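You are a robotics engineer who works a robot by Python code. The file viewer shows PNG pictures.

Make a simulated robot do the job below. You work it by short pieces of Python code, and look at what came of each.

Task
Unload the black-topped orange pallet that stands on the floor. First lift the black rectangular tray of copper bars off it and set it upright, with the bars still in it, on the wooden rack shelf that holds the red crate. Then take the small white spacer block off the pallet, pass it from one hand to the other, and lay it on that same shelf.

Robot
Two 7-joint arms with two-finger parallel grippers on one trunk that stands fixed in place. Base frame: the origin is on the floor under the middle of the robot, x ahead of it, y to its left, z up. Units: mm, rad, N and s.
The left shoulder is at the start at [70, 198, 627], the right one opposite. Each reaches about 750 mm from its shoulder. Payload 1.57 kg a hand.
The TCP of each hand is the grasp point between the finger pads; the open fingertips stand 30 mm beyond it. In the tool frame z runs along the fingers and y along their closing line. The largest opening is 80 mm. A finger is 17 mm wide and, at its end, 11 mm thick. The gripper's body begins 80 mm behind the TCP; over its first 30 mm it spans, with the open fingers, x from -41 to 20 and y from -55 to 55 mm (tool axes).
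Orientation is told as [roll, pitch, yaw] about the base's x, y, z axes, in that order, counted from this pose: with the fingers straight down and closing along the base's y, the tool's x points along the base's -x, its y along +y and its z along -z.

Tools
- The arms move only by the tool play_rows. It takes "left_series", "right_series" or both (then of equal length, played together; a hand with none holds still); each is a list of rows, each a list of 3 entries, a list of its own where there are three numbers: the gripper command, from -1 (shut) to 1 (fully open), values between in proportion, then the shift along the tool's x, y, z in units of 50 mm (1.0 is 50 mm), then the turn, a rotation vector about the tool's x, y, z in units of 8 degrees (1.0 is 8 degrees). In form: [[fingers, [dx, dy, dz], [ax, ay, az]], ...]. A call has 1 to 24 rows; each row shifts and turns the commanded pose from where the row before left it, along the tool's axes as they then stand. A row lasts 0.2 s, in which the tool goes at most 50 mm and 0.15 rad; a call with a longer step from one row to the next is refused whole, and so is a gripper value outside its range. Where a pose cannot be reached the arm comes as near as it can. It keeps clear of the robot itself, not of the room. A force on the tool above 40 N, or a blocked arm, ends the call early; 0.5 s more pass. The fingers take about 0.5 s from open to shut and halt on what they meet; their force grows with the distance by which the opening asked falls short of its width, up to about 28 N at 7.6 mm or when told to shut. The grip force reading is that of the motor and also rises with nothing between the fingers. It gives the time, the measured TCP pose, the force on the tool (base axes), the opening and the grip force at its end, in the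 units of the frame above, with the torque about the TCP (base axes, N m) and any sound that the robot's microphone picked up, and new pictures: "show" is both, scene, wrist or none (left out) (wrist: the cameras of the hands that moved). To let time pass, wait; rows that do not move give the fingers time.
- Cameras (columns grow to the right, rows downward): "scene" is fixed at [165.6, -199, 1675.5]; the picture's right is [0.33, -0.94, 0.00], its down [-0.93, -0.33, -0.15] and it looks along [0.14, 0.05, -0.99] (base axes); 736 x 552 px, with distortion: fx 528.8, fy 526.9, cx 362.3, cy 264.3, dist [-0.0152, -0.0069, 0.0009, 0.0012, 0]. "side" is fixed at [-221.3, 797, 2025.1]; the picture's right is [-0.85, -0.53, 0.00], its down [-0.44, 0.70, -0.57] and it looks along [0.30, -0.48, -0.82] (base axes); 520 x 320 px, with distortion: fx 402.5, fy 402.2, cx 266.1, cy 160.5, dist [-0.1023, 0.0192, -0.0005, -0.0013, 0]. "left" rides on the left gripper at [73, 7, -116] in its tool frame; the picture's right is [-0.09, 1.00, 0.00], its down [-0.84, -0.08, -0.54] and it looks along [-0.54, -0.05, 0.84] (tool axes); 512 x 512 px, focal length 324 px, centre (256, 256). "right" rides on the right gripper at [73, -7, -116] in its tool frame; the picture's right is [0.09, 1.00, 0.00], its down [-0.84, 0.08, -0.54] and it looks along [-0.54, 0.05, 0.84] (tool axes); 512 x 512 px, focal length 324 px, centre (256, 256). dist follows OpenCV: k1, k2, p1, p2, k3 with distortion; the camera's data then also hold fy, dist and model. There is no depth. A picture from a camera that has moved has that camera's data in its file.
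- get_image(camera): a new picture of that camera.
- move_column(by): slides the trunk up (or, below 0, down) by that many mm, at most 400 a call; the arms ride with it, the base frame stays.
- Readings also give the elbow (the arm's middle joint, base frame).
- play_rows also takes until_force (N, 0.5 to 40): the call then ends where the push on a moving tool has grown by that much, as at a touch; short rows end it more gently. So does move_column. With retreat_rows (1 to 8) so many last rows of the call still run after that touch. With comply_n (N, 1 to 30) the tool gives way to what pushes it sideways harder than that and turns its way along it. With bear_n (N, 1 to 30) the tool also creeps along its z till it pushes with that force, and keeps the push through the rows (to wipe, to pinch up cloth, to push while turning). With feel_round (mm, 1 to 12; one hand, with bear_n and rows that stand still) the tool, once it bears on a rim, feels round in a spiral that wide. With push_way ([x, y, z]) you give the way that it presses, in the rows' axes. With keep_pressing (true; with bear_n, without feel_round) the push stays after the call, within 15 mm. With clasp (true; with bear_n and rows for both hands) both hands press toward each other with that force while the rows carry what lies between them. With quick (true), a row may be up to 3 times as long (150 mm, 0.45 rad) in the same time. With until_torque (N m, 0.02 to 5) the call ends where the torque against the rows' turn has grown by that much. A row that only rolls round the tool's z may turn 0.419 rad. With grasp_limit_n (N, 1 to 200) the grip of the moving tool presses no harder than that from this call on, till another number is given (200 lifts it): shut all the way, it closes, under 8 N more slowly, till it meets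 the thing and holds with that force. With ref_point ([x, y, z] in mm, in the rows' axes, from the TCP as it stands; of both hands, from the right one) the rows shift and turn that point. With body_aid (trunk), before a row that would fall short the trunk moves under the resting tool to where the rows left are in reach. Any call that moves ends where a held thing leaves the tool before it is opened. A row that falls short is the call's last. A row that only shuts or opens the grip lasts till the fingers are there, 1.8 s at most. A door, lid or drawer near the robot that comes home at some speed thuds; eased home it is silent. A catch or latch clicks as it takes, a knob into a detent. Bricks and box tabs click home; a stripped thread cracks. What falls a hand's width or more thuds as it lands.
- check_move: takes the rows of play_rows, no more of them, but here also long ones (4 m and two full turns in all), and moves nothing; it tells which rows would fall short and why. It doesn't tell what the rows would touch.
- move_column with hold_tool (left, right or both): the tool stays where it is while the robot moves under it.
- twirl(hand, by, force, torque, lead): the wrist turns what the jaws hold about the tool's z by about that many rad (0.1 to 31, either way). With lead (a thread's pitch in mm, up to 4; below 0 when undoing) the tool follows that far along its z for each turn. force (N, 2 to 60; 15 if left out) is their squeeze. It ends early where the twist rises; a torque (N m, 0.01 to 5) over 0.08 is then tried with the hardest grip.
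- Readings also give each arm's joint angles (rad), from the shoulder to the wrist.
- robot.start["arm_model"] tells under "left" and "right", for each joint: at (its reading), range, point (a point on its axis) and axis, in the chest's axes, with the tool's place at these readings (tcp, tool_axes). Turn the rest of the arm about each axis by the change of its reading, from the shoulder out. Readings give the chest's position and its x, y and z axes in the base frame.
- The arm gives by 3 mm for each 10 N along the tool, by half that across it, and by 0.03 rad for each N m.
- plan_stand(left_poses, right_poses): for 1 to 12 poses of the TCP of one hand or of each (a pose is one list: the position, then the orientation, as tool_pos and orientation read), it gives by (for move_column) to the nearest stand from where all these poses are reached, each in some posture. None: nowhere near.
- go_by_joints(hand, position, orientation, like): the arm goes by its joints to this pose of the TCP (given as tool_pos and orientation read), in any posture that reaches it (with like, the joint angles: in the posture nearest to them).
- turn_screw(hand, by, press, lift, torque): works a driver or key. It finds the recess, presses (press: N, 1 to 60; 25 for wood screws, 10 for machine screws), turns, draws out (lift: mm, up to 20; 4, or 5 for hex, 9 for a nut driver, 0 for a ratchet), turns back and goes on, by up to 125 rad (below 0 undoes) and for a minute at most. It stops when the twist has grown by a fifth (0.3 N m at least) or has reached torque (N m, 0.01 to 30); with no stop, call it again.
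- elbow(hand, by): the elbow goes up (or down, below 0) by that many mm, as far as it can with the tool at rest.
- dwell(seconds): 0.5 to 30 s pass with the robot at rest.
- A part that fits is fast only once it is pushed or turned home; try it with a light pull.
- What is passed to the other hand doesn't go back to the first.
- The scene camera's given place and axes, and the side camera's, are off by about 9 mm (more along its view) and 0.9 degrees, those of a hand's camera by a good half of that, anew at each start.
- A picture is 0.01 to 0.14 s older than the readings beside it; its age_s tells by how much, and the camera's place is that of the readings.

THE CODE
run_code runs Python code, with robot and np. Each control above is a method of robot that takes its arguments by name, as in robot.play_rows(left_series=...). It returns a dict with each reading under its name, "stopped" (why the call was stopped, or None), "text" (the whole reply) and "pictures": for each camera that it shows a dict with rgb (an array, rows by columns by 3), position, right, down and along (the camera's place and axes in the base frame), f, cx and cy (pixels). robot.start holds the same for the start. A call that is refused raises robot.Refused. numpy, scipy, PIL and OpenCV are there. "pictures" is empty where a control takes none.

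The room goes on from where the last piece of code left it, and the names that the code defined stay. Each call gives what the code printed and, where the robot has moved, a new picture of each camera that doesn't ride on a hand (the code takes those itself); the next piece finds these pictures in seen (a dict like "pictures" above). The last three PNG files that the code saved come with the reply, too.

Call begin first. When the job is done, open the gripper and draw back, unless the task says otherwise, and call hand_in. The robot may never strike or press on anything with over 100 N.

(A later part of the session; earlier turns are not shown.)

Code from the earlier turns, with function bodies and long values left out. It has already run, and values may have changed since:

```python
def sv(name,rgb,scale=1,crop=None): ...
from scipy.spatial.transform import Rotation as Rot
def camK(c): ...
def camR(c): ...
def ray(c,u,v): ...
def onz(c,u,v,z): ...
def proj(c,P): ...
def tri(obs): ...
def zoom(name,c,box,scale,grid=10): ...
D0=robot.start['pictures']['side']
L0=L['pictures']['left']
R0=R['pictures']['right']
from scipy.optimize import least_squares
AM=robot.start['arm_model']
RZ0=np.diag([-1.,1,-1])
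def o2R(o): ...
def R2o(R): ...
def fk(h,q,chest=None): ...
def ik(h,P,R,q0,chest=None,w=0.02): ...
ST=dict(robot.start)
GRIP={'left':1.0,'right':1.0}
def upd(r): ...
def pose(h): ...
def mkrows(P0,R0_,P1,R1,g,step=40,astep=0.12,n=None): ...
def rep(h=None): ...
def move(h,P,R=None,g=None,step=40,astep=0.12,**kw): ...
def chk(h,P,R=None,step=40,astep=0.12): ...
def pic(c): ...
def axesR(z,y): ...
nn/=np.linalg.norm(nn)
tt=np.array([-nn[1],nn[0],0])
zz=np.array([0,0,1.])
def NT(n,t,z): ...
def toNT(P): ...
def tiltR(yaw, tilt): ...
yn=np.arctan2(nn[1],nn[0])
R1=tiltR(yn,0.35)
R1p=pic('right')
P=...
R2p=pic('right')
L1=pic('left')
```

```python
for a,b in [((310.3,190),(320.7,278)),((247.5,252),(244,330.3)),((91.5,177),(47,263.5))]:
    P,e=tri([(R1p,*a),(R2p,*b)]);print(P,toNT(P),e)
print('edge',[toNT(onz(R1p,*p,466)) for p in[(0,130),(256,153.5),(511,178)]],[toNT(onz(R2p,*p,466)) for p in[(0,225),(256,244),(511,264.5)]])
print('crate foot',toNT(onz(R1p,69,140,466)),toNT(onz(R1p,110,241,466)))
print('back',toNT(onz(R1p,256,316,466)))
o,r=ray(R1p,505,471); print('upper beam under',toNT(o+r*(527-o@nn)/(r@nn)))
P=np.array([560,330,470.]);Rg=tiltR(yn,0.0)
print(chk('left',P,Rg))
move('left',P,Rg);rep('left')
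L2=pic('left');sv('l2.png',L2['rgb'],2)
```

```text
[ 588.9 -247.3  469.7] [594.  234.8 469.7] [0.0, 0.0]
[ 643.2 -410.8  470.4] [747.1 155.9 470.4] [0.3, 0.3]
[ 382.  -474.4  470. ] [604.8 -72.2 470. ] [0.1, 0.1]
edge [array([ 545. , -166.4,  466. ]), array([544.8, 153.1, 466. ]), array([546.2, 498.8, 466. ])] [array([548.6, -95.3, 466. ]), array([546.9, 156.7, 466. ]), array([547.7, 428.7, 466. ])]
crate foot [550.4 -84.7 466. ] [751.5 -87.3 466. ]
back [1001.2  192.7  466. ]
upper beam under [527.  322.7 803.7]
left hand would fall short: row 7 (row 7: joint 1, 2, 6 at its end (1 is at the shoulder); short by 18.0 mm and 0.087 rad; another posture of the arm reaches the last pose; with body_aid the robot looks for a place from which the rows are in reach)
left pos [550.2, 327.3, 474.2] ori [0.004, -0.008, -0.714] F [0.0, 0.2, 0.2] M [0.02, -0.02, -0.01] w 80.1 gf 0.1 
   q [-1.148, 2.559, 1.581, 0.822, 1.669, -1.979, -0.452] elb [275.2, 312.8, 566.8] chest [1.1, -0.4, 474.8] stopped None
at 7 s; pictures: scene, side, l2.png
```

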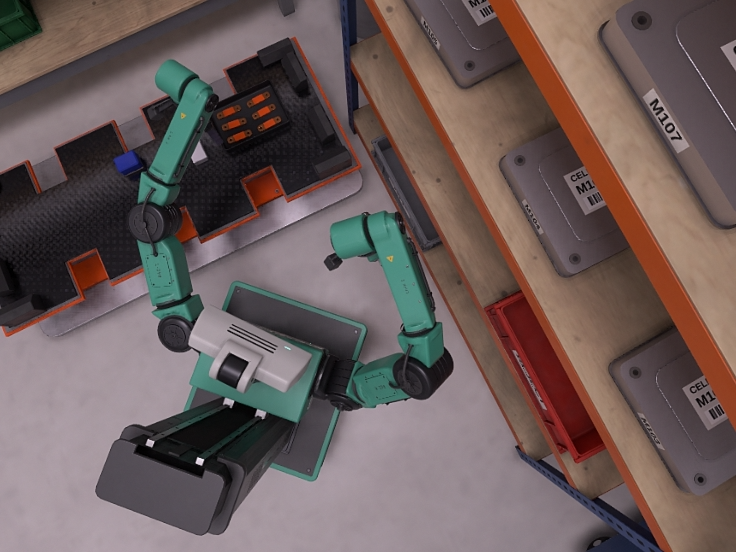

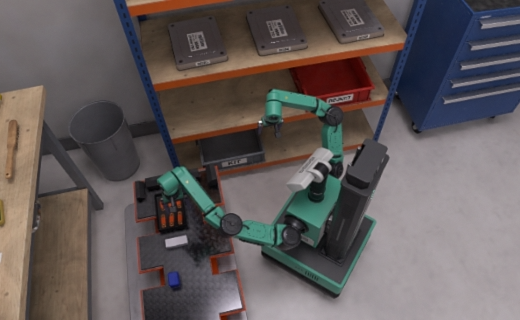

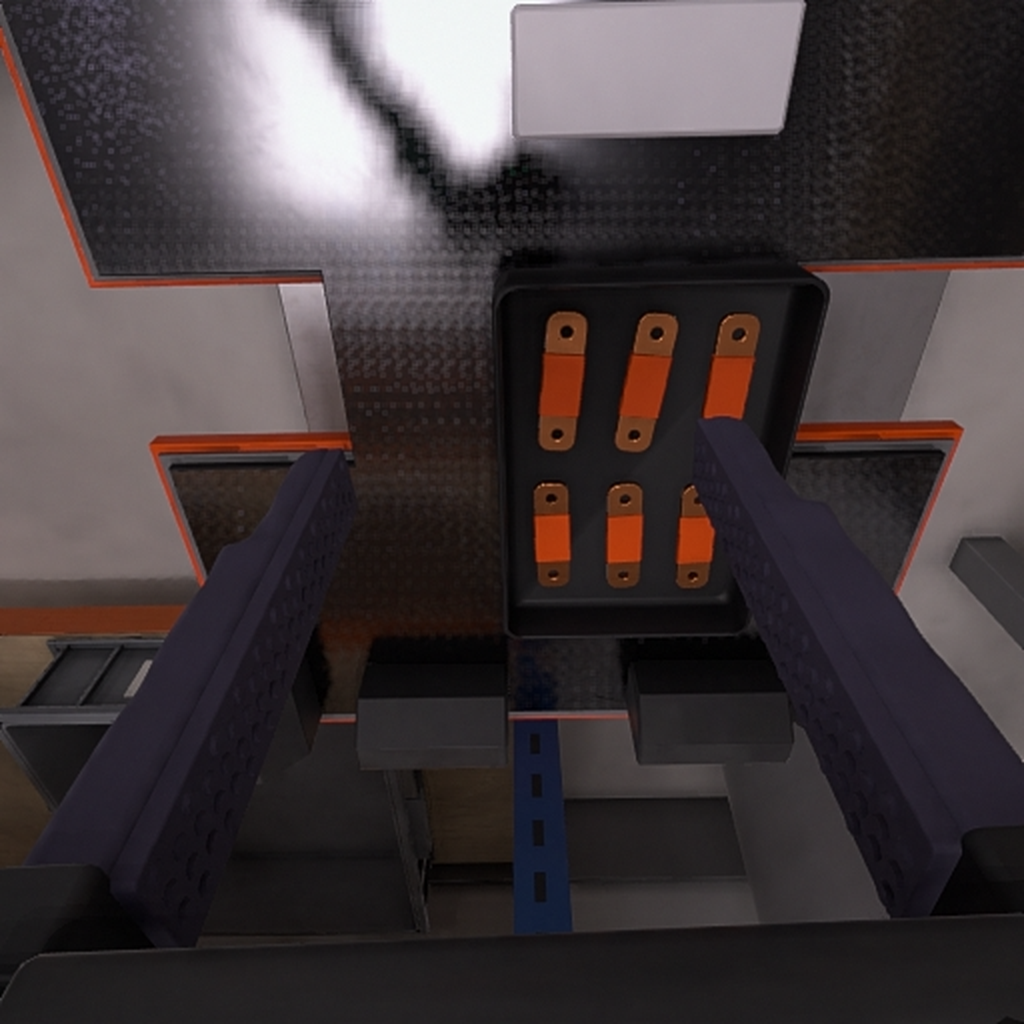

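```python
def bright(c,g=0.5):
    d=dict(c);d['rgb']=(255*(c['rgb']/255.)**g).astype(np.uint8);return d
zoom('a.png',bright(L2),(230,110,430,330),5)
zoom('b.png',bright(L1),(185,160,385,340),5)
```

```text
at 7 s; pictures: a.png, b.png
```

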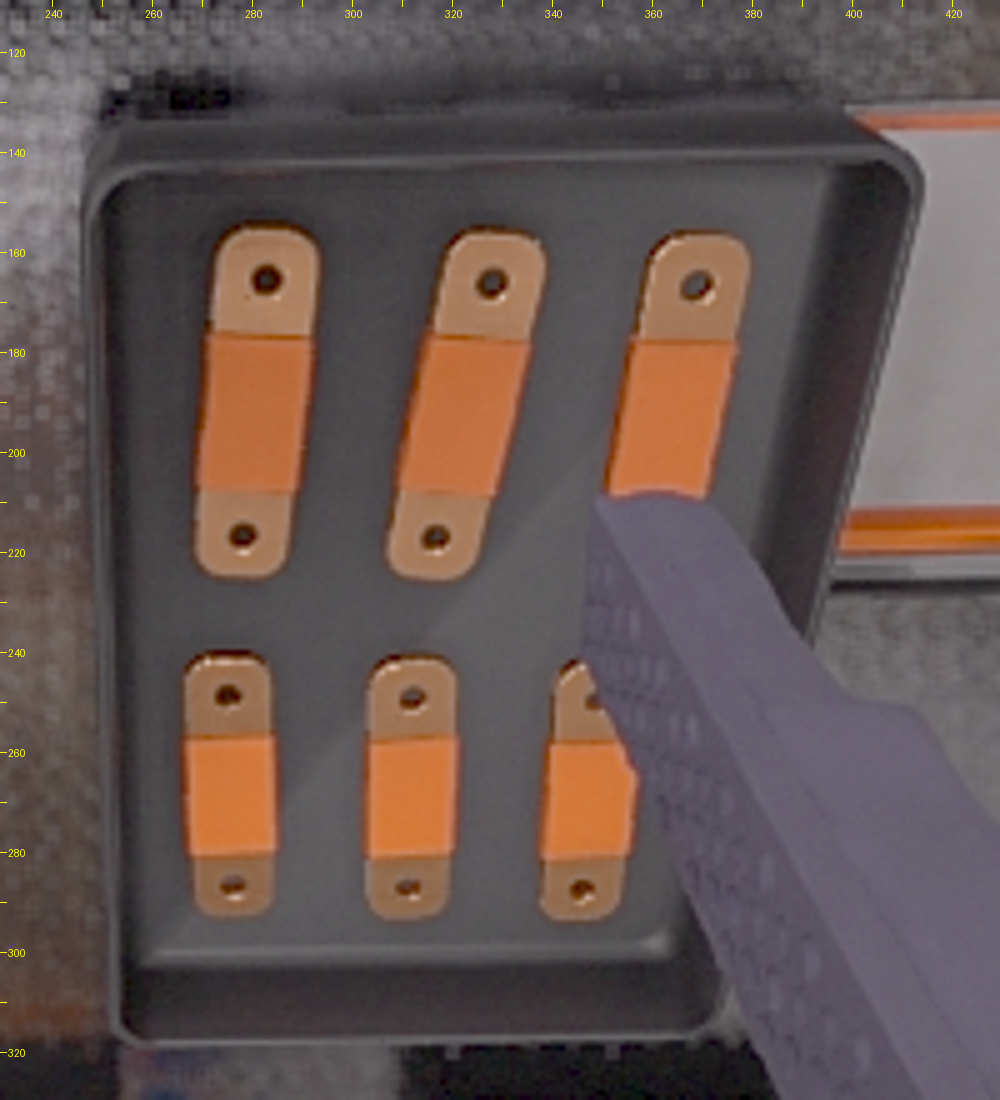

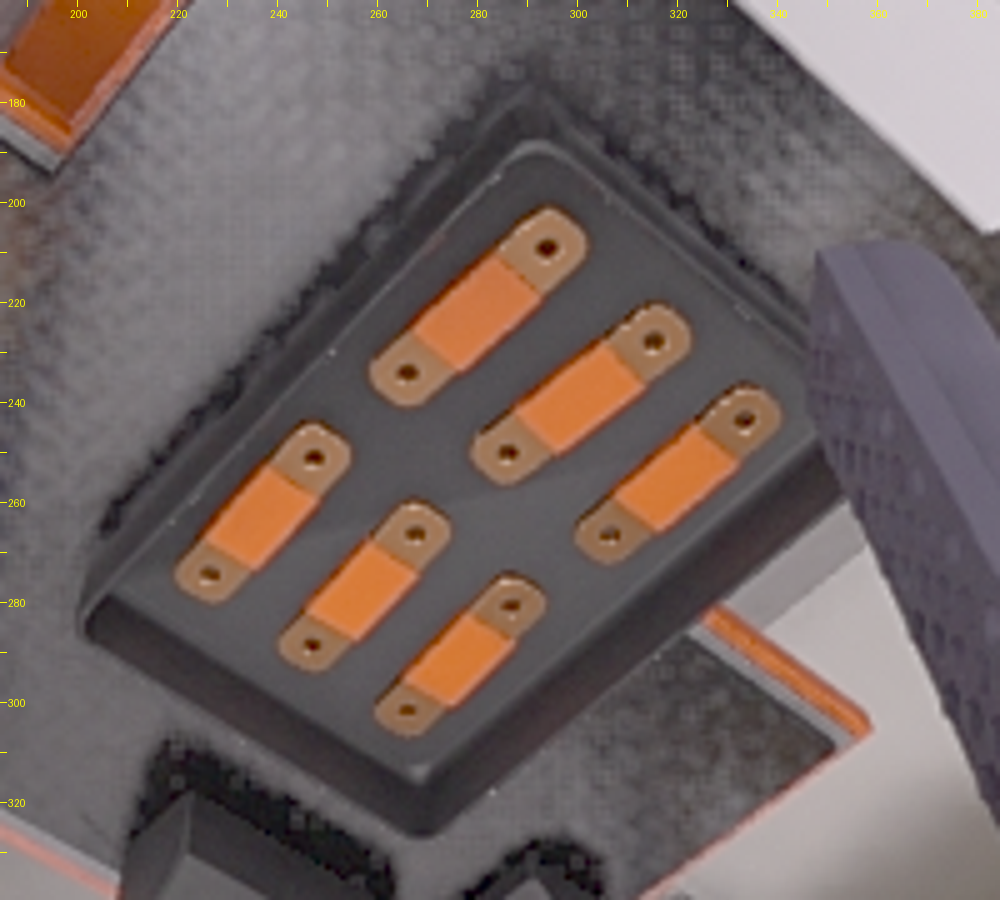

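```python
for a,b,c in [((282.7,165.3),(293.8,208.8),(285,171)),((368.7,166.5),(333.3,243.3),(316.3,200.3)),((276,286.5),(226.3,274.3),(232,226.5)),((345.7,287.2),(266,301.5),(263.7,251))]:
    P,e=tri([(L2,*a),(L1,*b),(L0,*c)]);print(P,toNT(P),e, tri([(L2,*a),(L1,*b)]))
for z in (285,290,295,300,305):
    print(z)
    print(' near short',[toNT(onz(L2,*p,z))[:2] for p in[(270,142.8),(390,140)]],[toNT(onz(L1,*p,z))[:2] for p in[(306,198.5),(333,222)]])
    print(' far short',[toNT(onz(L2,*p,z))[:2] for p in[(265,318.3),(360,318)]],[toNT(onz(L1,*p,z))[:2] for p in[(210,292.5),(260,324)]])
    print(' near long',[toNT(onz(L2,*p,z))[:2] for p in[(247,160),(252,305)]],[toNT(onz(L1,*p,z))[:2] for p in[(284,194.7),(219,263.7)]])
    print(' far long',[toNT(onz(L2,*p,z))[:2] for p in[(412,155),(395,225)]],[toNT(onz(L1,*p,z))[:2] for p in[(350,262),(283,317.5)]])
for a,b in [((256.5,67.5),(328,156)),((391,66),(383,206))]:
    P,e=tri([(L2,*a),(L1,*b)]);print('blk',P,toNT(P),e)
```

```text
[580.1 331.  290. ] [183.4 642.2 290. ] [1.8, 0.1, 1.8] (array([581.8, 330.8, 288.2]), [0.9, 0.9])
[638.5 385.3 290.7] [187.2 721.9 290.7] [1.9, 0.3, 1.5] (array([642. , 386. , 285.8]), [0.9, 0.9])
[676.6 227.4 292.9] [324.8 635.6 292.9] [1.9, 0.3, 1.8] (array([679.6, 226.4, 290.1]), [0.9, 0.9])
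[735.2 282.8 293.8] [328.  716.2 293.8] [2.1, 0.8, 1.3] (array([739.5, 282.2, 289.7]), [1.2, 1.2])
285
 near short [array([165.5, 631.7]), array([166.6, 740.9])] [array([163.7, 646.7]), array([165.2, 699.6])]
 far short [array([384.3, 623.6]), array([388.1, 745.5])] [array([375.1, 639.4]), array([378. , 744.8])]
 near long [array([180.5, 610. ]), array([361.1, 607.8])] [array([178.1, 620.6]), array([321. , 618.2])]
 far long [array([180.9, 764.1]), array([254.3, 763.2])] [array([195.3, 767.9]), array([342.1, 765.2])]
290
 near short [array([164.3, 631.5]), array([165.3, 738.9])] [array([162.6, 644.7]), array([164., 697.])]
 far short [array([379.4, 623.6]), array([383.1, 743.5])] [array([371.3, 637.5]), array([374.2, 741.6])]
 near long [array([179. , 610.2]), array([356.6, 608. ])] [array([176.8, 618.9]), array([318. , 616.6])]
 far long [array([179.4, 761.7]), array([251.6, 760.8])] [array([193.8, 764.4]), array([338.8, 761.7])]
295
 near short [array([163. , 631.3]), array([164.1, 736.9])] [array([161.5, 642.7]), array([162.9, 694.4])]
 far short [array([374.6, 623.5]), array([378.2, 741.4])] [array([367.6, 635.6]), array([370.5, 738.4])]
 near long [array([177.5, 610.4]), array([352.2, 608.2])] [array([175.5, 617.3]), array([314.9, 615. ])]
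 far long [array([177.9, 759.3]), array([248.9, 758.5])] [array([192.3, 760.9]), array([335.4, 758.3])]
300
 near short [array([161.8, 631.2]), array([162.8, 734.9])] [array([160.4, 640.8]), array([161.8, 691.8])]
 far short [array([369.7, 623.4]), array([373.3, 739.3])] [array([363.8, 633.8]), array([366.7, 735.2])]
 near long [array([176.1, 610.5]), array([347.7, 608.4])] [array([174.2, 615.6]), array([311.8, 613.4])]
 far long [array([176.4, 757. ]), array([246.2, 756.1])] [array([190.8, 757.5]), array([332.1, 754.8])]
305
 near short [array([160.5, 631. ]), array([161.5, 732.9])] [array([159.3, 638.8]), array([160.7, 689.2])]
 far short [array([364.9, 623.4]), array([368.4, 737.3])] [array([360.1, 631.9]), array([362.9, 732. ])]
 near long [array([174.6, 610.7]), array([343.2, 608.6])] [array([172.9, 614. ]), array([308.8, 611.8])]
 far long [array([174.9, 754.6]), array([243.5, 753.7])] [array([189.3, 754. ]), array([328.8, 751.4])]
blk [509.  371.1 307. ] [104.5 621.2 307. ] [0.0, 0.0]
blk [582.7 444.2 299.8] [106.1 725.  299.8] [1.0, 1.0]
at 7 s; pictures: none, as the robot has not moved
```

```python
rng=np.random.default_rng(0)
def margin(h,q):
    rg=np.array(AM[h]['range']);return np.minimum(q-rg[:,0],rg[:,1]-q)
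def postures(h,P,R,cz,N=40):
    rg=np.array(AM[h]['range']);out=[]
    for i in range(N):
        q0=rng.uniform(rg[:,0],rg[:,1]);q0[3]=rng.uniform(.6,2)
        q,e,a=ik(h,P,R,q0,[1,0,cz],w=0.005)
        if e<1 and a<.01: out.append(q)
    return out
th=np.radians(48)
Rt=tiltR(yn+np.pi,-th);print(Rt.round(2),R2o(Rt))
Pg=NT(245,610,315)
qs=postures('left',Pg,Rt,476,60)
qs.sort(key=lambda q:-margin('left',q).min())
for q in qs:
    pts=fk('left',q,[1,0,476])[2]
    print(q.round(2),margin('left',q).min().round(2),toNT(pts[3]))
print('place')
Pp=NT(595,250,498)
qs2=postures('left',Pp,Rt,630,40)
qs2.sort(key=lambda q:-margin('left',q).min())
for q in qs2:
    pts=fk('left',q,[1,0,630])[2]
    print(q.round(2),margin('left',q).min().round(2),toNT(pts[3]))
```

```text
[[ 0.48 -0.7   0.53]
 [-0.47 -0.72 -0.52]
 [ 0.74  0.   -0.67]] [0.         0.83775804 2.36750942]
[ 1.3   1.09 -1.36  1.16 -1.    0.91 -0.97] 1.09 [-138.7  434.7  445.4]
[ 1.3   1.09 -1.36  1.16 -1.01  0.92 -0.97] 1.09 [-138.7  434.7  444.9]
[ 1.2   1.08 -1.21  1.15 -1.09  0.96 -0.95] 1.05 [-136.9  433.6  435.3]
[ 1.14  1.06 -1.1   1.14 -1.16  0.99 -0.94] 1.02 [-135.1  432.6  427.9]
[ 1.05  1.02 -0.94  1.14 -1.25  1.03 -0.92] 0.97 [-131.7  430.7  416.8]
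[ 1.04  1.02 -0.92  1.14 -1.26  1.04 -0.91] 0.97 [-131.2  430.4  415.3]
[ 1.    1.   -0.85  1.13 -1.31  1.06 -0.91] 0.94 [-129.3  429.4  410.3]
[ 0.98  0.99 -0.81  1.13 -1.33  1.08 -0.9 ] 0.93 [-128.   428.7  407.2]
[ 1.5   1.11 -1.68  1.18 -0.83  0.84 -1.03] 0.89 [-140.5  436.   464.7]
[ 0.9   0.94 -0.64  1.13 -1.44  1.14 -0.89] 0.87 [-121.9  425.6  394.5]
[ 1.61  1.11 -1.85  1.2  -0.73  0.8  -1.07] 0.72 [-140.5  436.3  475.3]
[ 0.78  0.76 -0.27  1.13 -1.74  1.31 -0.9 ] 0.7 [-99.3 414.4 363.1]
[ 0.75  0.71 -0.17  1.13 -1.83  1.36 -0.91] 0.65 [-90.7 410.3 354.9]
[ 1.7   1.1  -1.98  1.21 -0.65  0.77 -1.11] 0.59 [-140.1  436.3  483.5]
[ 0.73  0.57  0.04  1.15 -2.02  1.47 -0.94] 0.54 [-69.5 400.3 339.7]
[ 0.69  0.48 -0.02  1.55  1.03 -1.56  2.56] 0.44 [-53.5 386.1 322.9]
[ 1.8   1.09 -2.13  1.23 -0.55  0.74 -1.15] 0.43 [-139.   436.   493.7]
[ 0.69  0.43  0.03  1.54  0.97 -1.6   2.54] 0.41 [-43.1 381.6 320.1]
[ 0.69  0.65 -0.17  1.57  1.19 -1.43  2.63] 0.37 [-85.3 400.1 338. ]
[ 1.09  1.1  -0.95  1.58  1.69 -0.98  2.69] 0.31 [-146.5  430.2  428.6]
[ 1.91  1.07 -2.3   1.25 -0.43  0.7  -1.21] 0.26 [-136.9  435.3  505.4]
[-0.86  2.32  0.17  1.43  0.34  0.59 -1.68] 0.25 [-107.6  423.3  569.1]
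[ 1.92 -0.2   2.09  1.14 -1.23 -1.41  1.41] 0.2 [100.5 338.9 548.9]
[-1.    2.18  0.44  1.34 -0.06  0.62 -1.43] 0.15 [-126.2  431.1  538.4]
[ 0.93 -0.07  0.53  1.42  0.3  -1.86  2.13] 0.14 [ 68.3 337.8 347.3]
[ 1.12 -0.22  0.81  1.34 -0.04 -1.86  1.92] 0.14 [101.6 326.9 385.7]
[ 0.95 -0.09  0.56  1.41  0.26 -1.87  2.11] 0.14 [ 72.2 336.5 350.5]
[ 0.96 -0.11  0.58  1.4   0.23 -1.87  2.09] 0.14 [ 75.7 335.2 353.7]
[ 1.79 -0.27  1.86  1.16 -1.02 -1.52  1.45] 0.13 [113.4 331.9 523.8]
[ 1.79 -0.27  1.86  1.16 -1.02 -1.53  1.45] 0.13 [113.5 331.8 523.5]
[ 1.68 -0.3   1.68  1.18 -0.86 -1.61  1.51] 0.1 [120.3 327.5 501.3]
[ 2.24  0.89 -2.52  1.45  2.72 -0.59  2.21] 0.04 [-111.7  424.5  564.9]
[ 2.18 -0.01  2.55  1.58  1.64  1.14 -2.21] 0.02 [ 58.4 351.9 600.5]
[ 2.18 -0.01  2.55  1.58  1.64  1.14 -2.21] 0.02 [ 58.4 351.9 600.5]
[ 2.13  0.01  2.55  1.13 -1.68 -1.15  1.38] 0.02 [ 58.1 359.2 590.8]
[-1.13  2.07  1.    1.53  2.27 -0.66  2.49] 0.02 [-138.2  432.3  523.2]
[ 2.18 -0.01  2.55  1.58  1.64  1.14 -2.21] 0.02 [ 58.4 351.9 600.5]
[-1.13  2.07  1.    1.53  2.27 -0.66  2.49] 0.02 [-138.2  432.3  523.2]
[ 2.06  1.01 -2.55  1.3  -0.22  0.65 -1.33] 0.02 [-131.7  433.3  524.5]
[-1.13  2.07  1.    1.53  2.27 -0.66  2.49] 0.02 [-138.2  432.3  523.2]
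[-0.87  2.3   0.55  1.42  2.84 -0.59  2.14] 0.02 [-103.6  421.9  573.1]
[-0.87  2.3   0.55  1.42  2.84 -0.59  2.14] 0.02 [-103.6  421.9  573.1]
[-0.79  2.55 -0.08  1.52  0.83  0.65 -1.98] 0.02 [-70.  407.4 601.8]
[-1.13  2.11  0.67  1.28 -0.3   0.67 -1.29] 0.02 [-133.7  434.1  518. ]
[-0.82  2.55  0.24  1.29 -2.84 -0.67  1.76] 0.02 [-60.  406.9 600.8]
[-0.82  2.55  0.24  1.29 -2.84 -0.67  1.76] 0.02 [-60.  406.9 600.8]
[-0.82  2.55  0.24  1.29 -2.84 -0.67  1.76] 0.02 [-60.  406.9 600.8]
[-0.82  2.55  0.24  1.29 -2.84 -0.67  1.76] 0.02 [-60.  406.9 600.8]
place
[ 1.66 -0.28 -1.8   0.9   1.35 -0.68 -2.52] 0.12 [143.7 284.3 646.7]
[ 1.6  -0.38 -1.7   0.33 -1.36  0.72 -0.1 ] 0.02 [152.4 260.7 634.6]
[ 1.63 -0.38 -1.83  0.34 -1.2   0.7  -0.11] 0.02 [152.1 261.3 637.3]
[ 1.63 -0.38 -1.85  0.34 -1.19  0.69 -0.11] 0.02 [152.1 261.4 637.6]
[ 1.31 -0.38 -1.14  0.81  0.75 -0.96 -2.77] 0.02 [148.3 259.5 584.3]
[ 1.57 -0.38 -1.54  0.33 -1.52  0.75 -0.1 ] 0.02 [152.5 260.3 631.9]
[ 1.65 -0.38 -1.91  0.35 -1.12  0.68 -0.11] 0.02 [152.  261.8 638.9]
[ 1.31 -0.38 -1.14  0.81  0.75 -0.96 -2.77] 0.02 [148.3 259.5 584.3]
[ 1.65 -0.38 -1.91  0.35 -1.12  0.68 -0.11] 0.02 [152.  261.8 639. ]
[ 1.65 -0.38 -1.91  0.35 -1.12  0.68 -0.11] 0.02 [152.  261.8 638.9]
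[ 1.57 -0.38 -1.53  0.33 -1.53  0.75 -0.1 ] 0.02 [152.5 260.3 631.8]
[ 1.65 -0.38 -1.91  0.35 -1.12  0.68 -0.11] 0.02 [152.  261.8 639. ]
[ 1.65 -0.38 -1.91  0.35 -1.12  0.68 -0.11] 0.02 [152.  261.8 639. ]
[ 1.65 -0.38 -1.91  0.35 -1.12  0.68 -0.11] 0.02 [152.  261.8 638.9]
[ 1.65 -0.38 -1.91  0.35 -1.11  0.68 -0.11] 0.02 [151.9 261.8 639.1]
[ 1.57 -0.38 -1.53  0.33 -1.54  0.75 -0.1 ] 0.02 [152.5 260.3 631.7]
at 7 s; pictures: none, as the robot has not moved
```

```python
qpick=np.array([1.3,1.09,-1.36,1.16,-1.0,0.91,-0.97])
for thd in (45,50,55):
    Rt=tiltR(yn+np.pi,-np.radians(thd))
    for t in (230,270,310,350,390):
        q=np.array([1.6,-0.2,-1.7,0.8,-1.3,0.7,-0.2]);best=None
        for n in range(540,660,5):
            q,e,a=ik('left',NT(n,t,498),Rt,q,[1,0,630],w=0.005)
            if e<1 and a<.01: best=(n,q.round(2))
            else: break
        print(thd,t,best)
```

```text
45 230 (585, array([ 1.65, -0.37, -1.76,  0.42, -1.34,  0.77,  0.01]))
45 270 (585, array([ 1.62, -0.35, -1.73,  0.32, -1.28,  0.78, -0.15]))
45 310 (585, array([ 1.67, -0.38, -2.5 ,  0.21, -0.32,  0.74, -0.4 ]))
45 350 (575, array([ 1.64, -0.32, -2.54,  0.17, -0.22,  0.78, -0.52]))
45 390 (560, array([ 1.6 , -0.25, -2.28,  0.12, -0.44,  0.83, -0.61]))
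50 230 (595, array([ 1.63, -0.35, -1.74,  0.46, -1.41,  0.67,  0.04]))
50 270 (600, array([ 1.57, -0.38, -1.69,  0.26, -1.29,  0.68, -0.21]))
50 310 (595, array([ 1.55, -0.36, -1.65,  0.17, -1.21,  0.7 , -0.39]))
50 350 (585, array([ 1.53, -0.3 , -1.61,  0.13, -1.15,  0.73, -0.52]))
50 390 (575, array([ 1.61, -0.25, -2.55,  0.2 , -0.08,  0.69, -0.69]))
55 230 (610, array([ 1.53, -0.38, -1.54,  0.39, -1.62,  0.6 ,  0.  ]))
55 270 (610, array([ 1.53, -0.37, -1.63,  0.29, -1.36,  0.58, -0.22]))
55 310 (610, array([ 1.61, -0.38, -2.55,  0.25, -0.14,  0.5 , -0.54]))
55 350 (600, array([ 1.58, -0.32, -2.55,  0.2 , -0.05,  0.55, -0.68]))
55 390 (585, array([ 1.56, -0.24, -2.42,  0.18, -0.12,  0.59, -0.78]))
at 7 s; pictures: none, as the robot has not moved
```

```python
for z in (750,850,950): print('bench',z,[toNT(onz(D0,*p,z)) for p in[(43,86),(25,300)]])
print('blue',tri([(seen['scene'],125,161),(D0,173.5,277)]),toNT(tri([(seen['scene'],125,161),(D0,173.5,277)])[0]))
th=np.radians(50);Rt=tiltR(yn+np.pi,-th)
Ppre=NT(200,590,520)
print(chk('left',Ppre,Rt))
qa=np.array(ST['left_joint angles']);qb,e,a=ik('left',Ppre,Rt,qpick,[1,0,476]);print(qb.round(2),e,a)
for s in np.linspace(0,1,11):
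    p,T,pts=fk('left',qa+(qb-qa)*s,[1,0,476]);print(round(s,1),toNT(p),toNT(pts[5]),toNT(pts[3]))
```

```text
bench 750 [array([ 785.2, 1108.3,  750. ]), array([-210. , 1093.9,  750. ])]
bench 850 [array([ 667.5, 1054. ,  850. ]), array([-249.6, 1040.7,  850. ])]
bench 950 [array([549.9, 999.6, 950. ]), array([-289.3,  987.4,  950. ])]
blue (array([402.1, 540.1, 363.4]), [0.6, 0.6]) [-90.  667.3 363.4]
left hand would fall short: row 1, 2, 3, 4, 5, 6, 7, 8, 9, 11 (row 1: joint 1, 2, 6 at its end (1 is at the shoulder); short by 3.0 mm and 0.105 rad; another posture of the arm reaches the last pose; with body_aid the robot looks for a place from which the rows are in reach)
[ 1.74  1.14 -1.26  1.15 -1.12  1.36 -0.71] 0.00010093755993199363 4.1918433475445e-07
0.0 [163.4 617.  478.1] [161.5 615.4 688.1] [-23.  414.5 569.2]
0.1 [ 69.5 729.1 597.6] [ 62.5 610.3 770.6] [-76.5 406.  604.9]
0.2 [-64.7 782.3 723.9] [-42.  595.1 816.3] [-133.4  391.8  620. ]
0.3 [-192.1  784.2  812.3] [-138.7  581.3  822.9] [-186.3  377.1  613.7]
0.4 [-271.9  773.3  845.5] [-214.3  577.7  795.2] [-227.8  366.8  589.4]
0.5 [-283.1  778.1  829.6] [-256.2  587.8  744.9] [-252.5  364.7  554. ]
0.6 [-221.2  793.8  780.9] [-255.9  608.4  688.6] [-257.8  372.1  516.9]
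0.7 [-99.8 791.  717.8] [-212.9  630.1  644.3] [-244.7  387.2  487.8]
0.8 [ 42.8 744.7 651.8] [-137.1  639.9  624.6] [-217.7  406.2  474.4]
0.9 [154.8 663.6 584. ] [-46.6 627.1 631.2] [-183.5  423.2  480.7]
1.0 [200. 590. 520.] [ 39.2 590.  655. ] [-149.5  432.4  506.5]
at 7 s; pictures: scene, side
```

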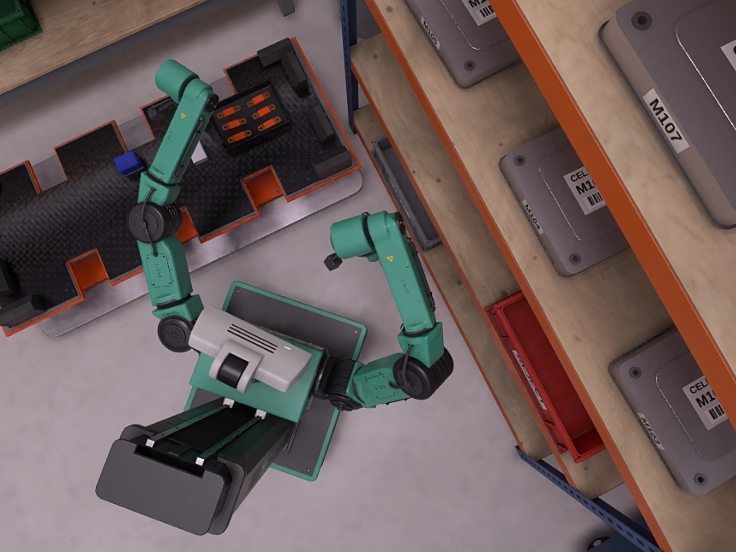

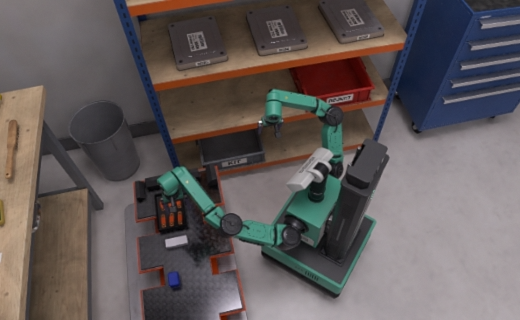

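```python
upd(robot.move_column(by=100))
Ppre=NT(200,590,600)
qb,e,a=ik('left',Ppre,Rt,qpick,[1,0,576]);print(qb.round(2),e,a)
try:
    r=upd(robot.go_by_joints(hand='left',position=Ppre.tolist(),orientation=R2o(Rt).tolist(),like=qb.tolist()));print(r['text'])
except robot.Refused as ex: print('refused',ex)
L3=pic('left');sv('l3.png',L3['rgb'],2)
```

```text
[ 1.68  1.17 -1.26  1.2  -1.11  1.31 -0.72] 8.81805358306391e-05 3.6457594991524395e-07
t: 16.4
left_tool_pos: [555.3, 283.2, 599.9]
left_orientation: [0.01, 0.873, 2.379]
left_ft_force: [0.7, 0.7, -0.4]
left_moment: [0.02, 0.0, -0.01]
left_width: 80.1
left_grasp_force: 0.0
left_joint angles: [1.651, 1.18, -1.225, 1.215, -1.115, 1.306, -0.71]
left_elbow: [187.3, 418.9, 596.9]
right_tool_pos: [391.1, -174.0, 691.8]
right_orientation: [0.002, -0.349, -0.774]
right_ft_force: [-0.3, -0.9, 0.4]
right_moment: [0.01, 0.04, 0.01]
right_width: 79.9
right_grasp_force: 0.1
right_joint angles: [2.775, 0.614, -2.112, 1.417, -1.059, 1.916, -1.789]
right_elbow: [159.9, -325.2, 776.9]
trunk travel left (down, up): [-150.0, 790.0]
chest position: [1.6, 0.1, 579.2]
chest axes: [[1.0, 0.0, -0.0023], [0.0, 1.0, -0.0007], [0.0023, 0.0007, 1.0]]
at 16 s; pictures: scene, side, l3.png
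```

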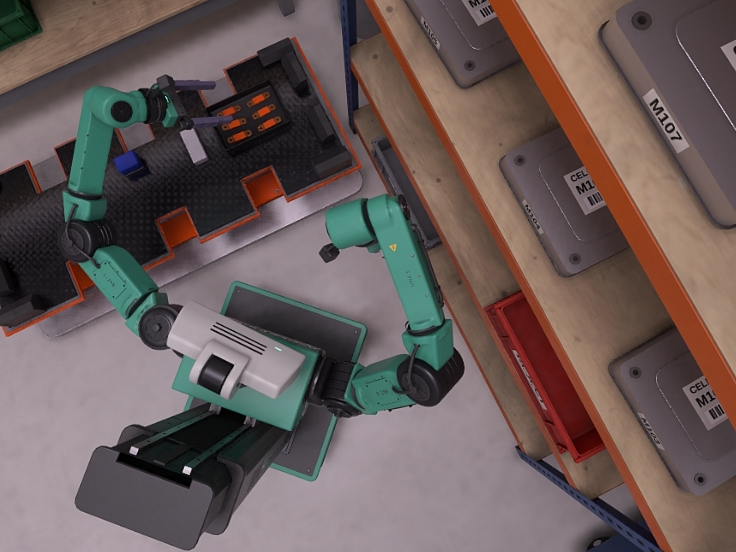

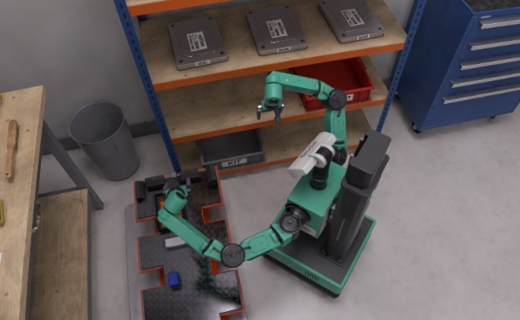

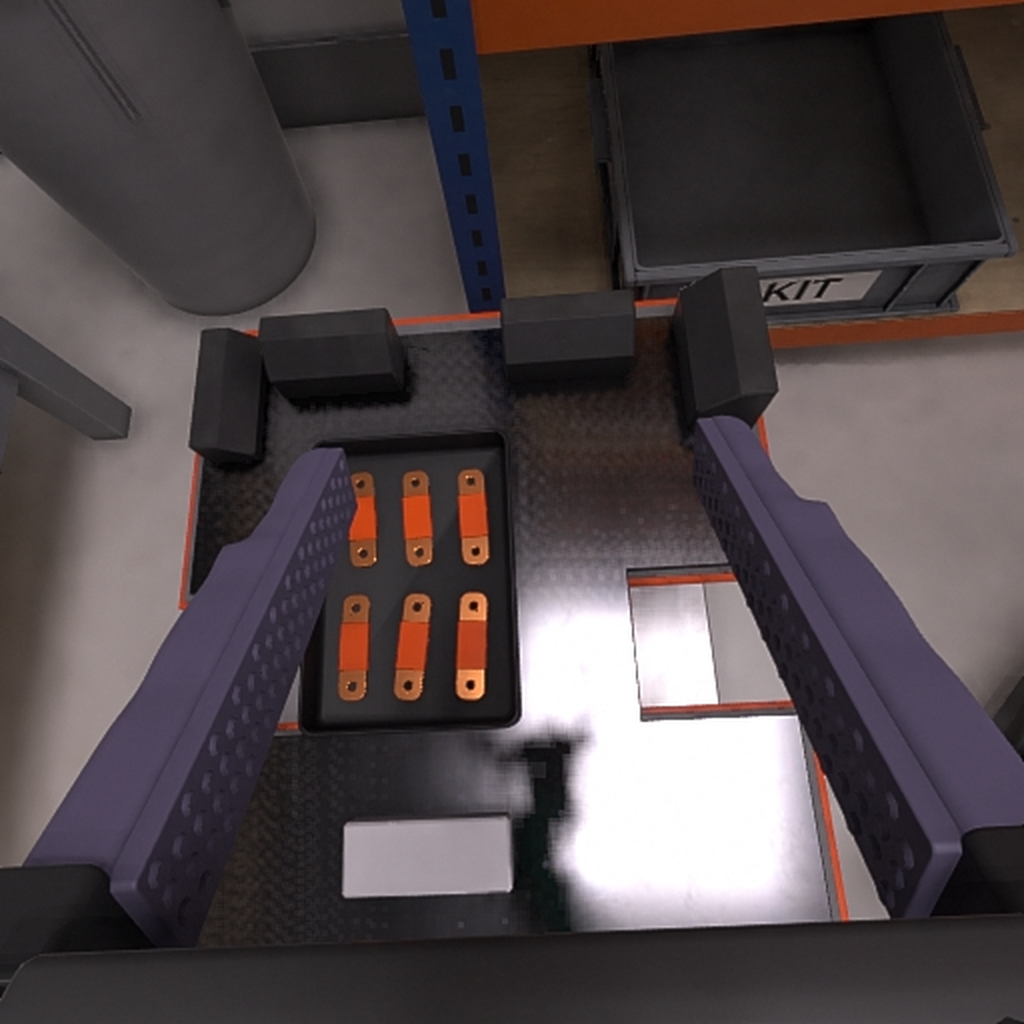

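```python
Pr=NT(420,20,700);Rr=tiltR(yn,0.45)
q,e,a=ik('right',Pr,Rr,np.array(ST['right_joint angles']),ST['chest position']);print(q.round(2),e,[toNT(p) for p in fk('right',q,ST['chest position'])[2][3:]])
c=chk('right',Pr,Rr);print(c)
if c.startswith('every'): move('right',Pr,Rr);rep('right')
for n in (560,575,585,595):
    for t in (280,320):
        print(n,t,chk('left',NT(n,t,450),Rt))
```

```text
[ 2.95  0.99 -2.13  1.71 -1.27  1.99 -1.87] 42.17127745371445 [array([ 357.7, -202.5,  730.2]), array([ 381. , -135.9,  794.3]), array([341.,  47., 871.]), array([365. ,  49.4, 821.6])]
right hand would fall short: row 3, 4 (row 3: joint 1, 6 at its end (1 is at the shoulder); short by 18.0 mm and 0.017 rad; another posture of the arm reaches the last pose; with body_aid the robot looks for a place from which the rows are in reach)
560 280 every row is in reach
560 320 every row is in reach
575 280 every row is in reach
575 320 every row is in reach
585 280 every row is in reach
585 320 every row is in reach
595 280 every row is in reach
595 320 every row is in reach
at 16 s; pictures: scene, side
```

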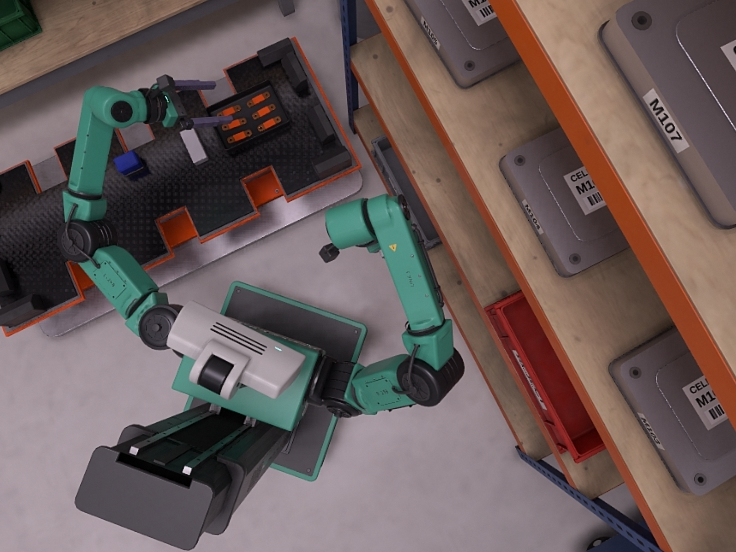

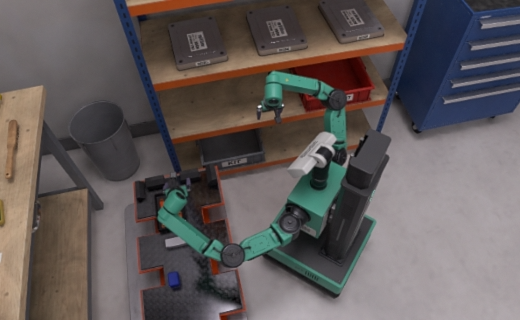

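```python
for Pr,Rr in [(NT(420,20,520),tiltR(yn,0.35)),(NT(400,20,500),tiltR(yn+.5,0.2)),(NT(420,0,480),tiltR(yn+.7,0.1))]:
    q=np.array(ST['right_joint angles']);P0,R0_=pose('right')
    for s in np.linspace(0.1,1,10):
        q,e,a=ik('right',P0+(Pr-P0)*s,R0_@Rot.from_rotvec(Rot.from_matrix(R0_.T@Rr).as_rotvec()*s).as_matrix(),q,ST['chest position'])
    print(q.round(2),round(e,1),[toNT(p) for p in fk('right',q,ST['chest position'])[2][3:]])
    print(chk('right',Pr,Rr))
```

```text
[ 2.89  1.46 -2.31  2.24 -1.47  1.93 -1.69] 0.0 [array([ 382.2, -248. ,  621.3]), array([ 405.3, -167.1,  666.2]), array([348. ,  20. , 717.3]), array([366.9,  20. , 665.6])]
every row is in reach
[ 2.79  1.62 -2.23  2.26 -1.41  1.91 -2.2 ] 0.0 [array([ 377.8, -258.6,  582.7]), array([ 408.8, -182.2,  630.6]), array([363.4,   0. , 705.8]), array([373. ,   5.3, 651.9])]
every row is in reach
[ 2.73  1.73 -2.24  2.17 -1.47  1.97 -2.55] 0.0 [array([ 370. , -265.7,  556.8]), array([ 416.2, -196.1,  602.8]), array([404. , -13.5, 689. ]), array([408.2,  -9.9, 634.2])]
every row is in reach
at 16 s; pictures: scene, side
```

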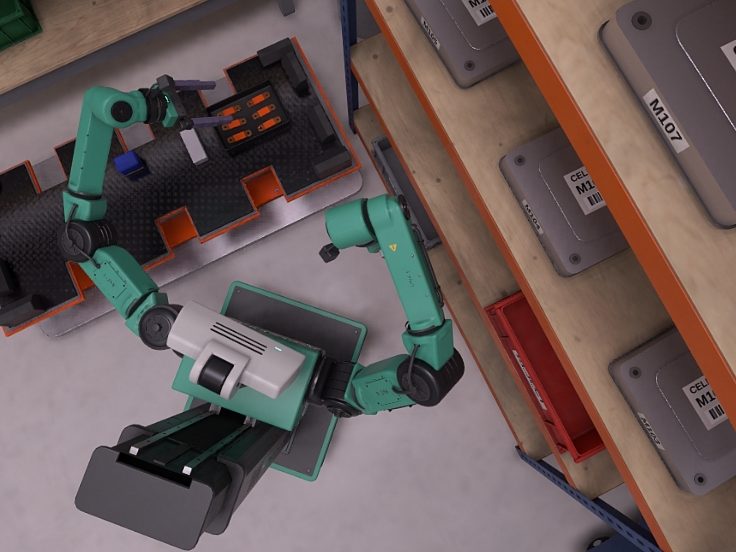

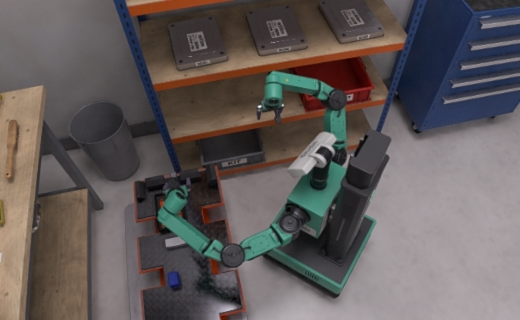

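```python
Pr,Rr=NT(420,30,530),tiltR(yn+.6,0.35)
c=chk('right',Pr,Rr);print(c)
if c.startswith('every'): move('right',Pr,Rr);rep('right');print(toNT(ST['right_elbow']))
upd(robot.move_column(by=-90))
move('left',NT(230,660,430),Rt);rep('left')
L4=pic('left')
move('left',NT(235,605,390),Rt);rep('left')
L5=pic('left')
sv('l4.png',bright(L4,.7)['rgb'],2);sv('l5.png',bright(L5,.7)['rgb'],2)
```

```text
every row is in reach
right pos [319.1, -273.7, 528.9] ori [0.004, -0.353, -0.177] F [0.6, 0.0, 0.3] M [0.02, 0.01, 0.03] w 79.9 gf 0.1 
   q [2.672, 1.628, -1.995, 2.232, -1.445, 1.885, -2.351] elb [84.9, -449.0, 581.0] chest [0.8, 0.9, 574.9] stopped None
[ 374.6 -261.7  581. ]
left pos [625.9, 310.6, 428.2] ori [-0.011, 0.873, 2.355] F [0.0, -0.7, -0.3] M [0.01, 0.02, 0.02] w 80.1 gf 0.1 
   q [1.541, 0.963, -1.312, 0.798, -1.021, 1.225, -1.038] elb [235.7, 387.0, 488.6] chest [-0.2, -0.8, 484.6] stopped None
left pos [591.0, 267.7, 391.4] ori [0.001, 0.875, 2.373] F [-0.3, 0.8, -0.4] M [-0.02, 0.0, -0.01] w 80.1 gf 0.0 
   q [1.405, 1.155, -1.304, 1.232, -1.045, 1.018, -0.867] elb [194.4, 415.4, 473.1] chest [-0.2, -0.8, 484.6] stopped None
at 22 s; pictures: scene, side, l4.png, l5.png
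```

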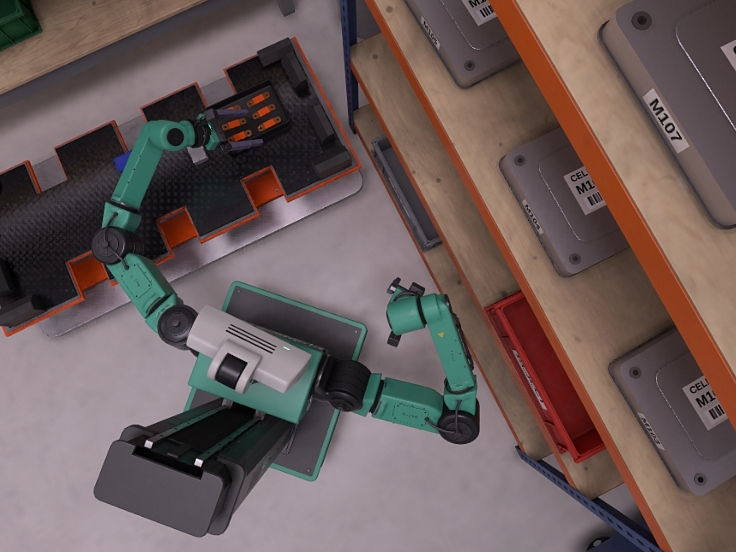

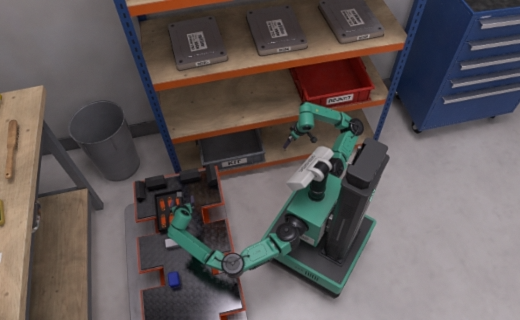

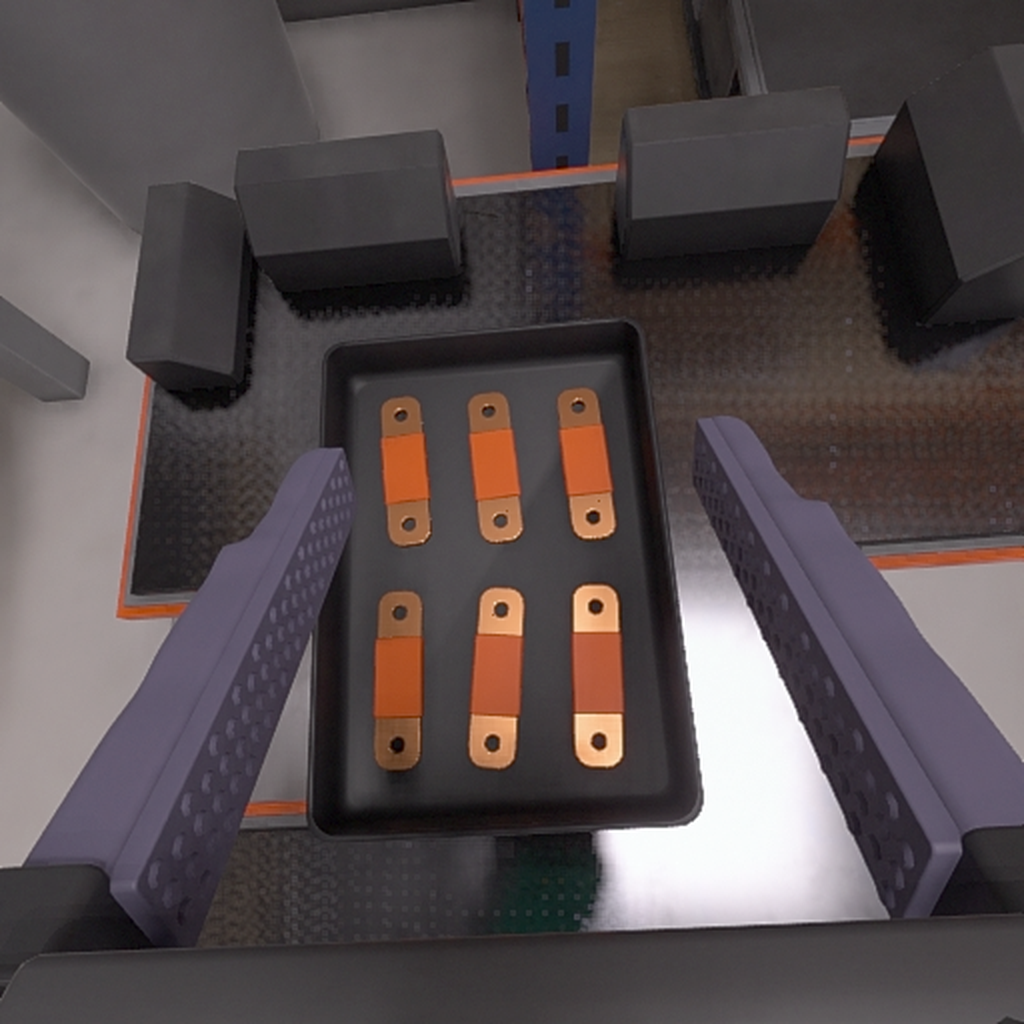

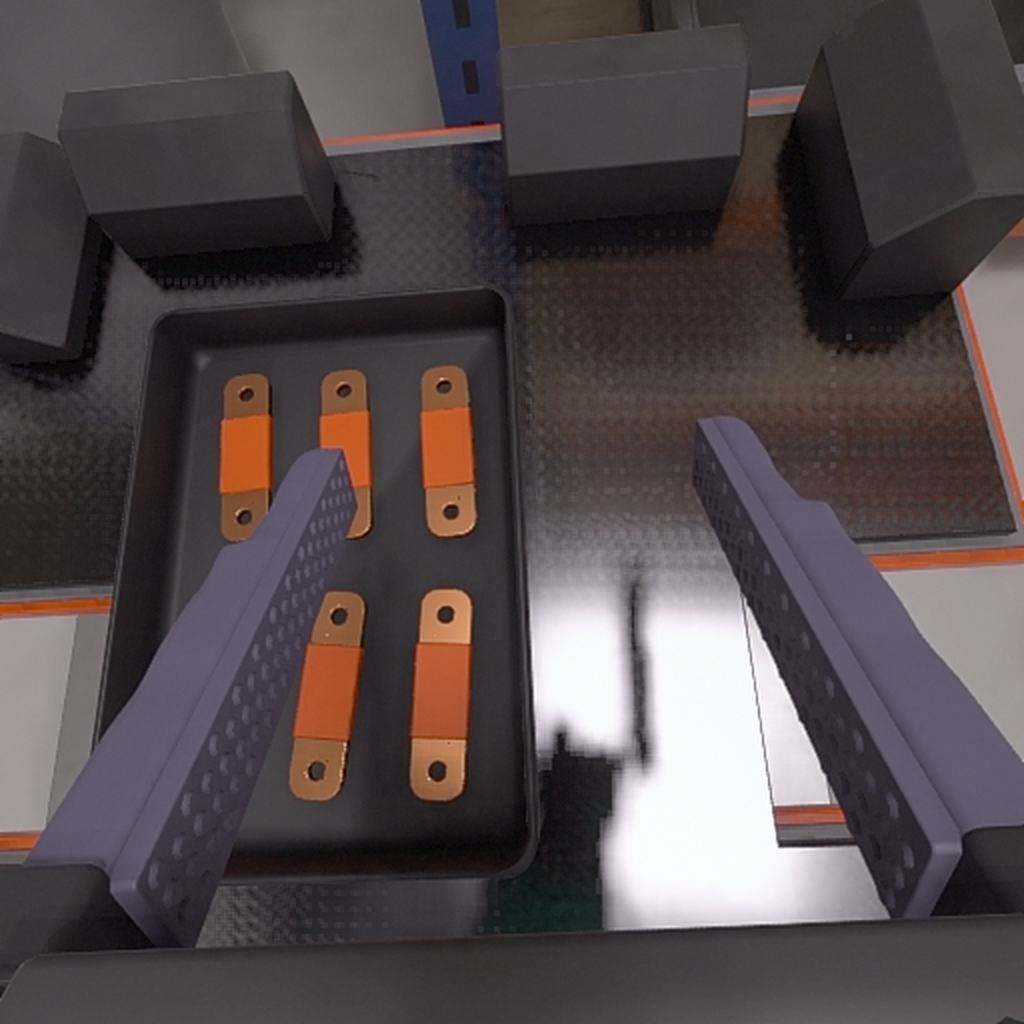

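```python
def h2(d): return {k:(v[0]/2-.5+.25,v[1]/2-.5+.25) for k,v in d.items()}
OB=[(L2,dict(A1=(282.7,165.3),A2=(278.2,216.5),A3=(275,248.6),A4=(276,286.5),B1=(328,166.2),B2=(316.6,216.8),B3=(312,249),B4=(311,286.7),C1=(368.7,166.5),C4=(345.7,287.2))),
(L1,dict(A1=(293.8,208.8),A2=(265.8,234),A3=(247.2,250.8),A4=(226.3,274.3),B1=(315.2,227.7),B2=(286,250),B3=(267.4,266),B4=(246.8,288.5),C1=(333.3,243.3),C2=(306.3,266.5),C3=(286.6,280.5),C4=(266,301.5))),
(L0,dict(A1=(285,171),A2=(263.4,191.8),A3=(248.8,206.5),A4=(232,226.5),B1=(301.8,186.8),B2=(279,205.7),B3=(264.7,219.5),B4=(248,239.2),C1=(316.3,200.3),C2=(295.5,219.7),C3=(280,232.2),C4=(263.7,251))),
(L3,h2(dict(A1=(470,685),A2=(473,606),A3=(475,551),A4=(471,482),B1=(408,685),B2=(417,607),B3=(418,552),B4=(415,483),C1=(353,686),C2=(356,608),C3=(364,553),C4=(360,484)))),
(L4,h2(dict(A1=(599,741),A2=(595,606),A3=(593,517),A4=(578,406),B1=(493,743),B2=(501,609),B3=(501,520),B4=(488,411),C1=(397,745),C2=(400,612),C3=(409,524),C4=(401,414)))),
(L5,h2(dict(A1=(437,770),A2=(446,614),A3=(451,511),A4=(443,386),B1=(316,770),B2=(339,615),B4=(344,390),C3=(244,517),C4=(246,394))))]
names=[a+b for a in 'ABC' for b in '1234']
def corr(c,x):
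    d=dict(c);M=camR(c);d['position']=c['position']+M.T@x[:3]
    M2=Rot.from_rotvec(x[3:6]).as_matrix()@M
    d['right'],d['down'],d['along']=M2;return d
X0=np.array([tri([(c,*o[k]) for c,o in OB if k in o])[0] for k in names]);print(np.array([toNT(p) for p in X0]))
def f(v):
    x=v[:6];z=v[6];XY=v[7:31].reshape(-1,2);pv=v[31:].reshape(-1,6);r=[x[:3]/4,x[3:]/0.007,(pv[:,:3]/1.).ravel(),(pv[:,3:]/.002).ravel()]
    for i,(c,o) in enumerate(OB):
        cc=corr(c,x+pv[i]);ks=list(o);P=[[*XY[names.index(k)],z] for k in ks]
        r.append((proj(cc,P)-np.array([o[k] for k in ks])).ravel()/0.4)
    return np.concatenate(r)
s=least_squares(f,np.r_[np.zeros(6),288,X0[:,:2].ravel(),np.zeros(36)],x_scale='jac')
XL=s.x[:6];print(XL.round(4),s.x[6],np.sqrt(np.mean(s.fun**2)));print(np.sqrt(np.diag(np.linalg.inv(s.jac.T@s.jac)))[:9].round(3))
print(np.array([toNT([*p,s.x[6]]) for p in s.x[7:31].reshape(-1,2)]))
zoom('a.png',bright(L5),(190,130,300,450),3)
zoom('b.png',bright(L4),(140,140,370,430),4)
```

```text
[[178.8 638.5 303.2]
 [229.1 634.6 302.8]
 [266.5 631.9 301.6]
 [318.3 633.4 299.3]
 [180.6 678.  305.3]
 [230.6 671.8 304.3]
 [268.5 670.7 302.4]
 [320.7 673.3 298.7]
 [181.6 713.4 308.8]
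 [231.4 710.8 308.4]
 [269.7 708.  302. ]
 [322.6 713.  298.7]]
[-2.2595e+00 -5.4869e+00  3.4047e+00  6.0000e-03 -2.7000e-03  1.3000e-03] 290.09340887774323 0.40078356299445905
[1.004e+00 1.209e+00 3.262e+00 3.000e-03 3.000e-03 6.000e-03 3.207e+00
 1.345e+00 1.011e+00]
[[182.1 640.2 290.1]
 [233.9 636.2 290.1]
 [272.  633.3 290.1]
 [324.  634.8 290.1]
 [184.1 681.5 290.1]
 [235.8 674.9 290.1]
 [273.9 672.9 290.1]
 [325.8 675.2 290.1]
 [185.6 719.  290.1]
 [237.8 717.2 290.1]
 [275.7 712.6 290.1]
 [327.9 715.5 290.1]]
at 22 s; pictures: a.png, b.png
```

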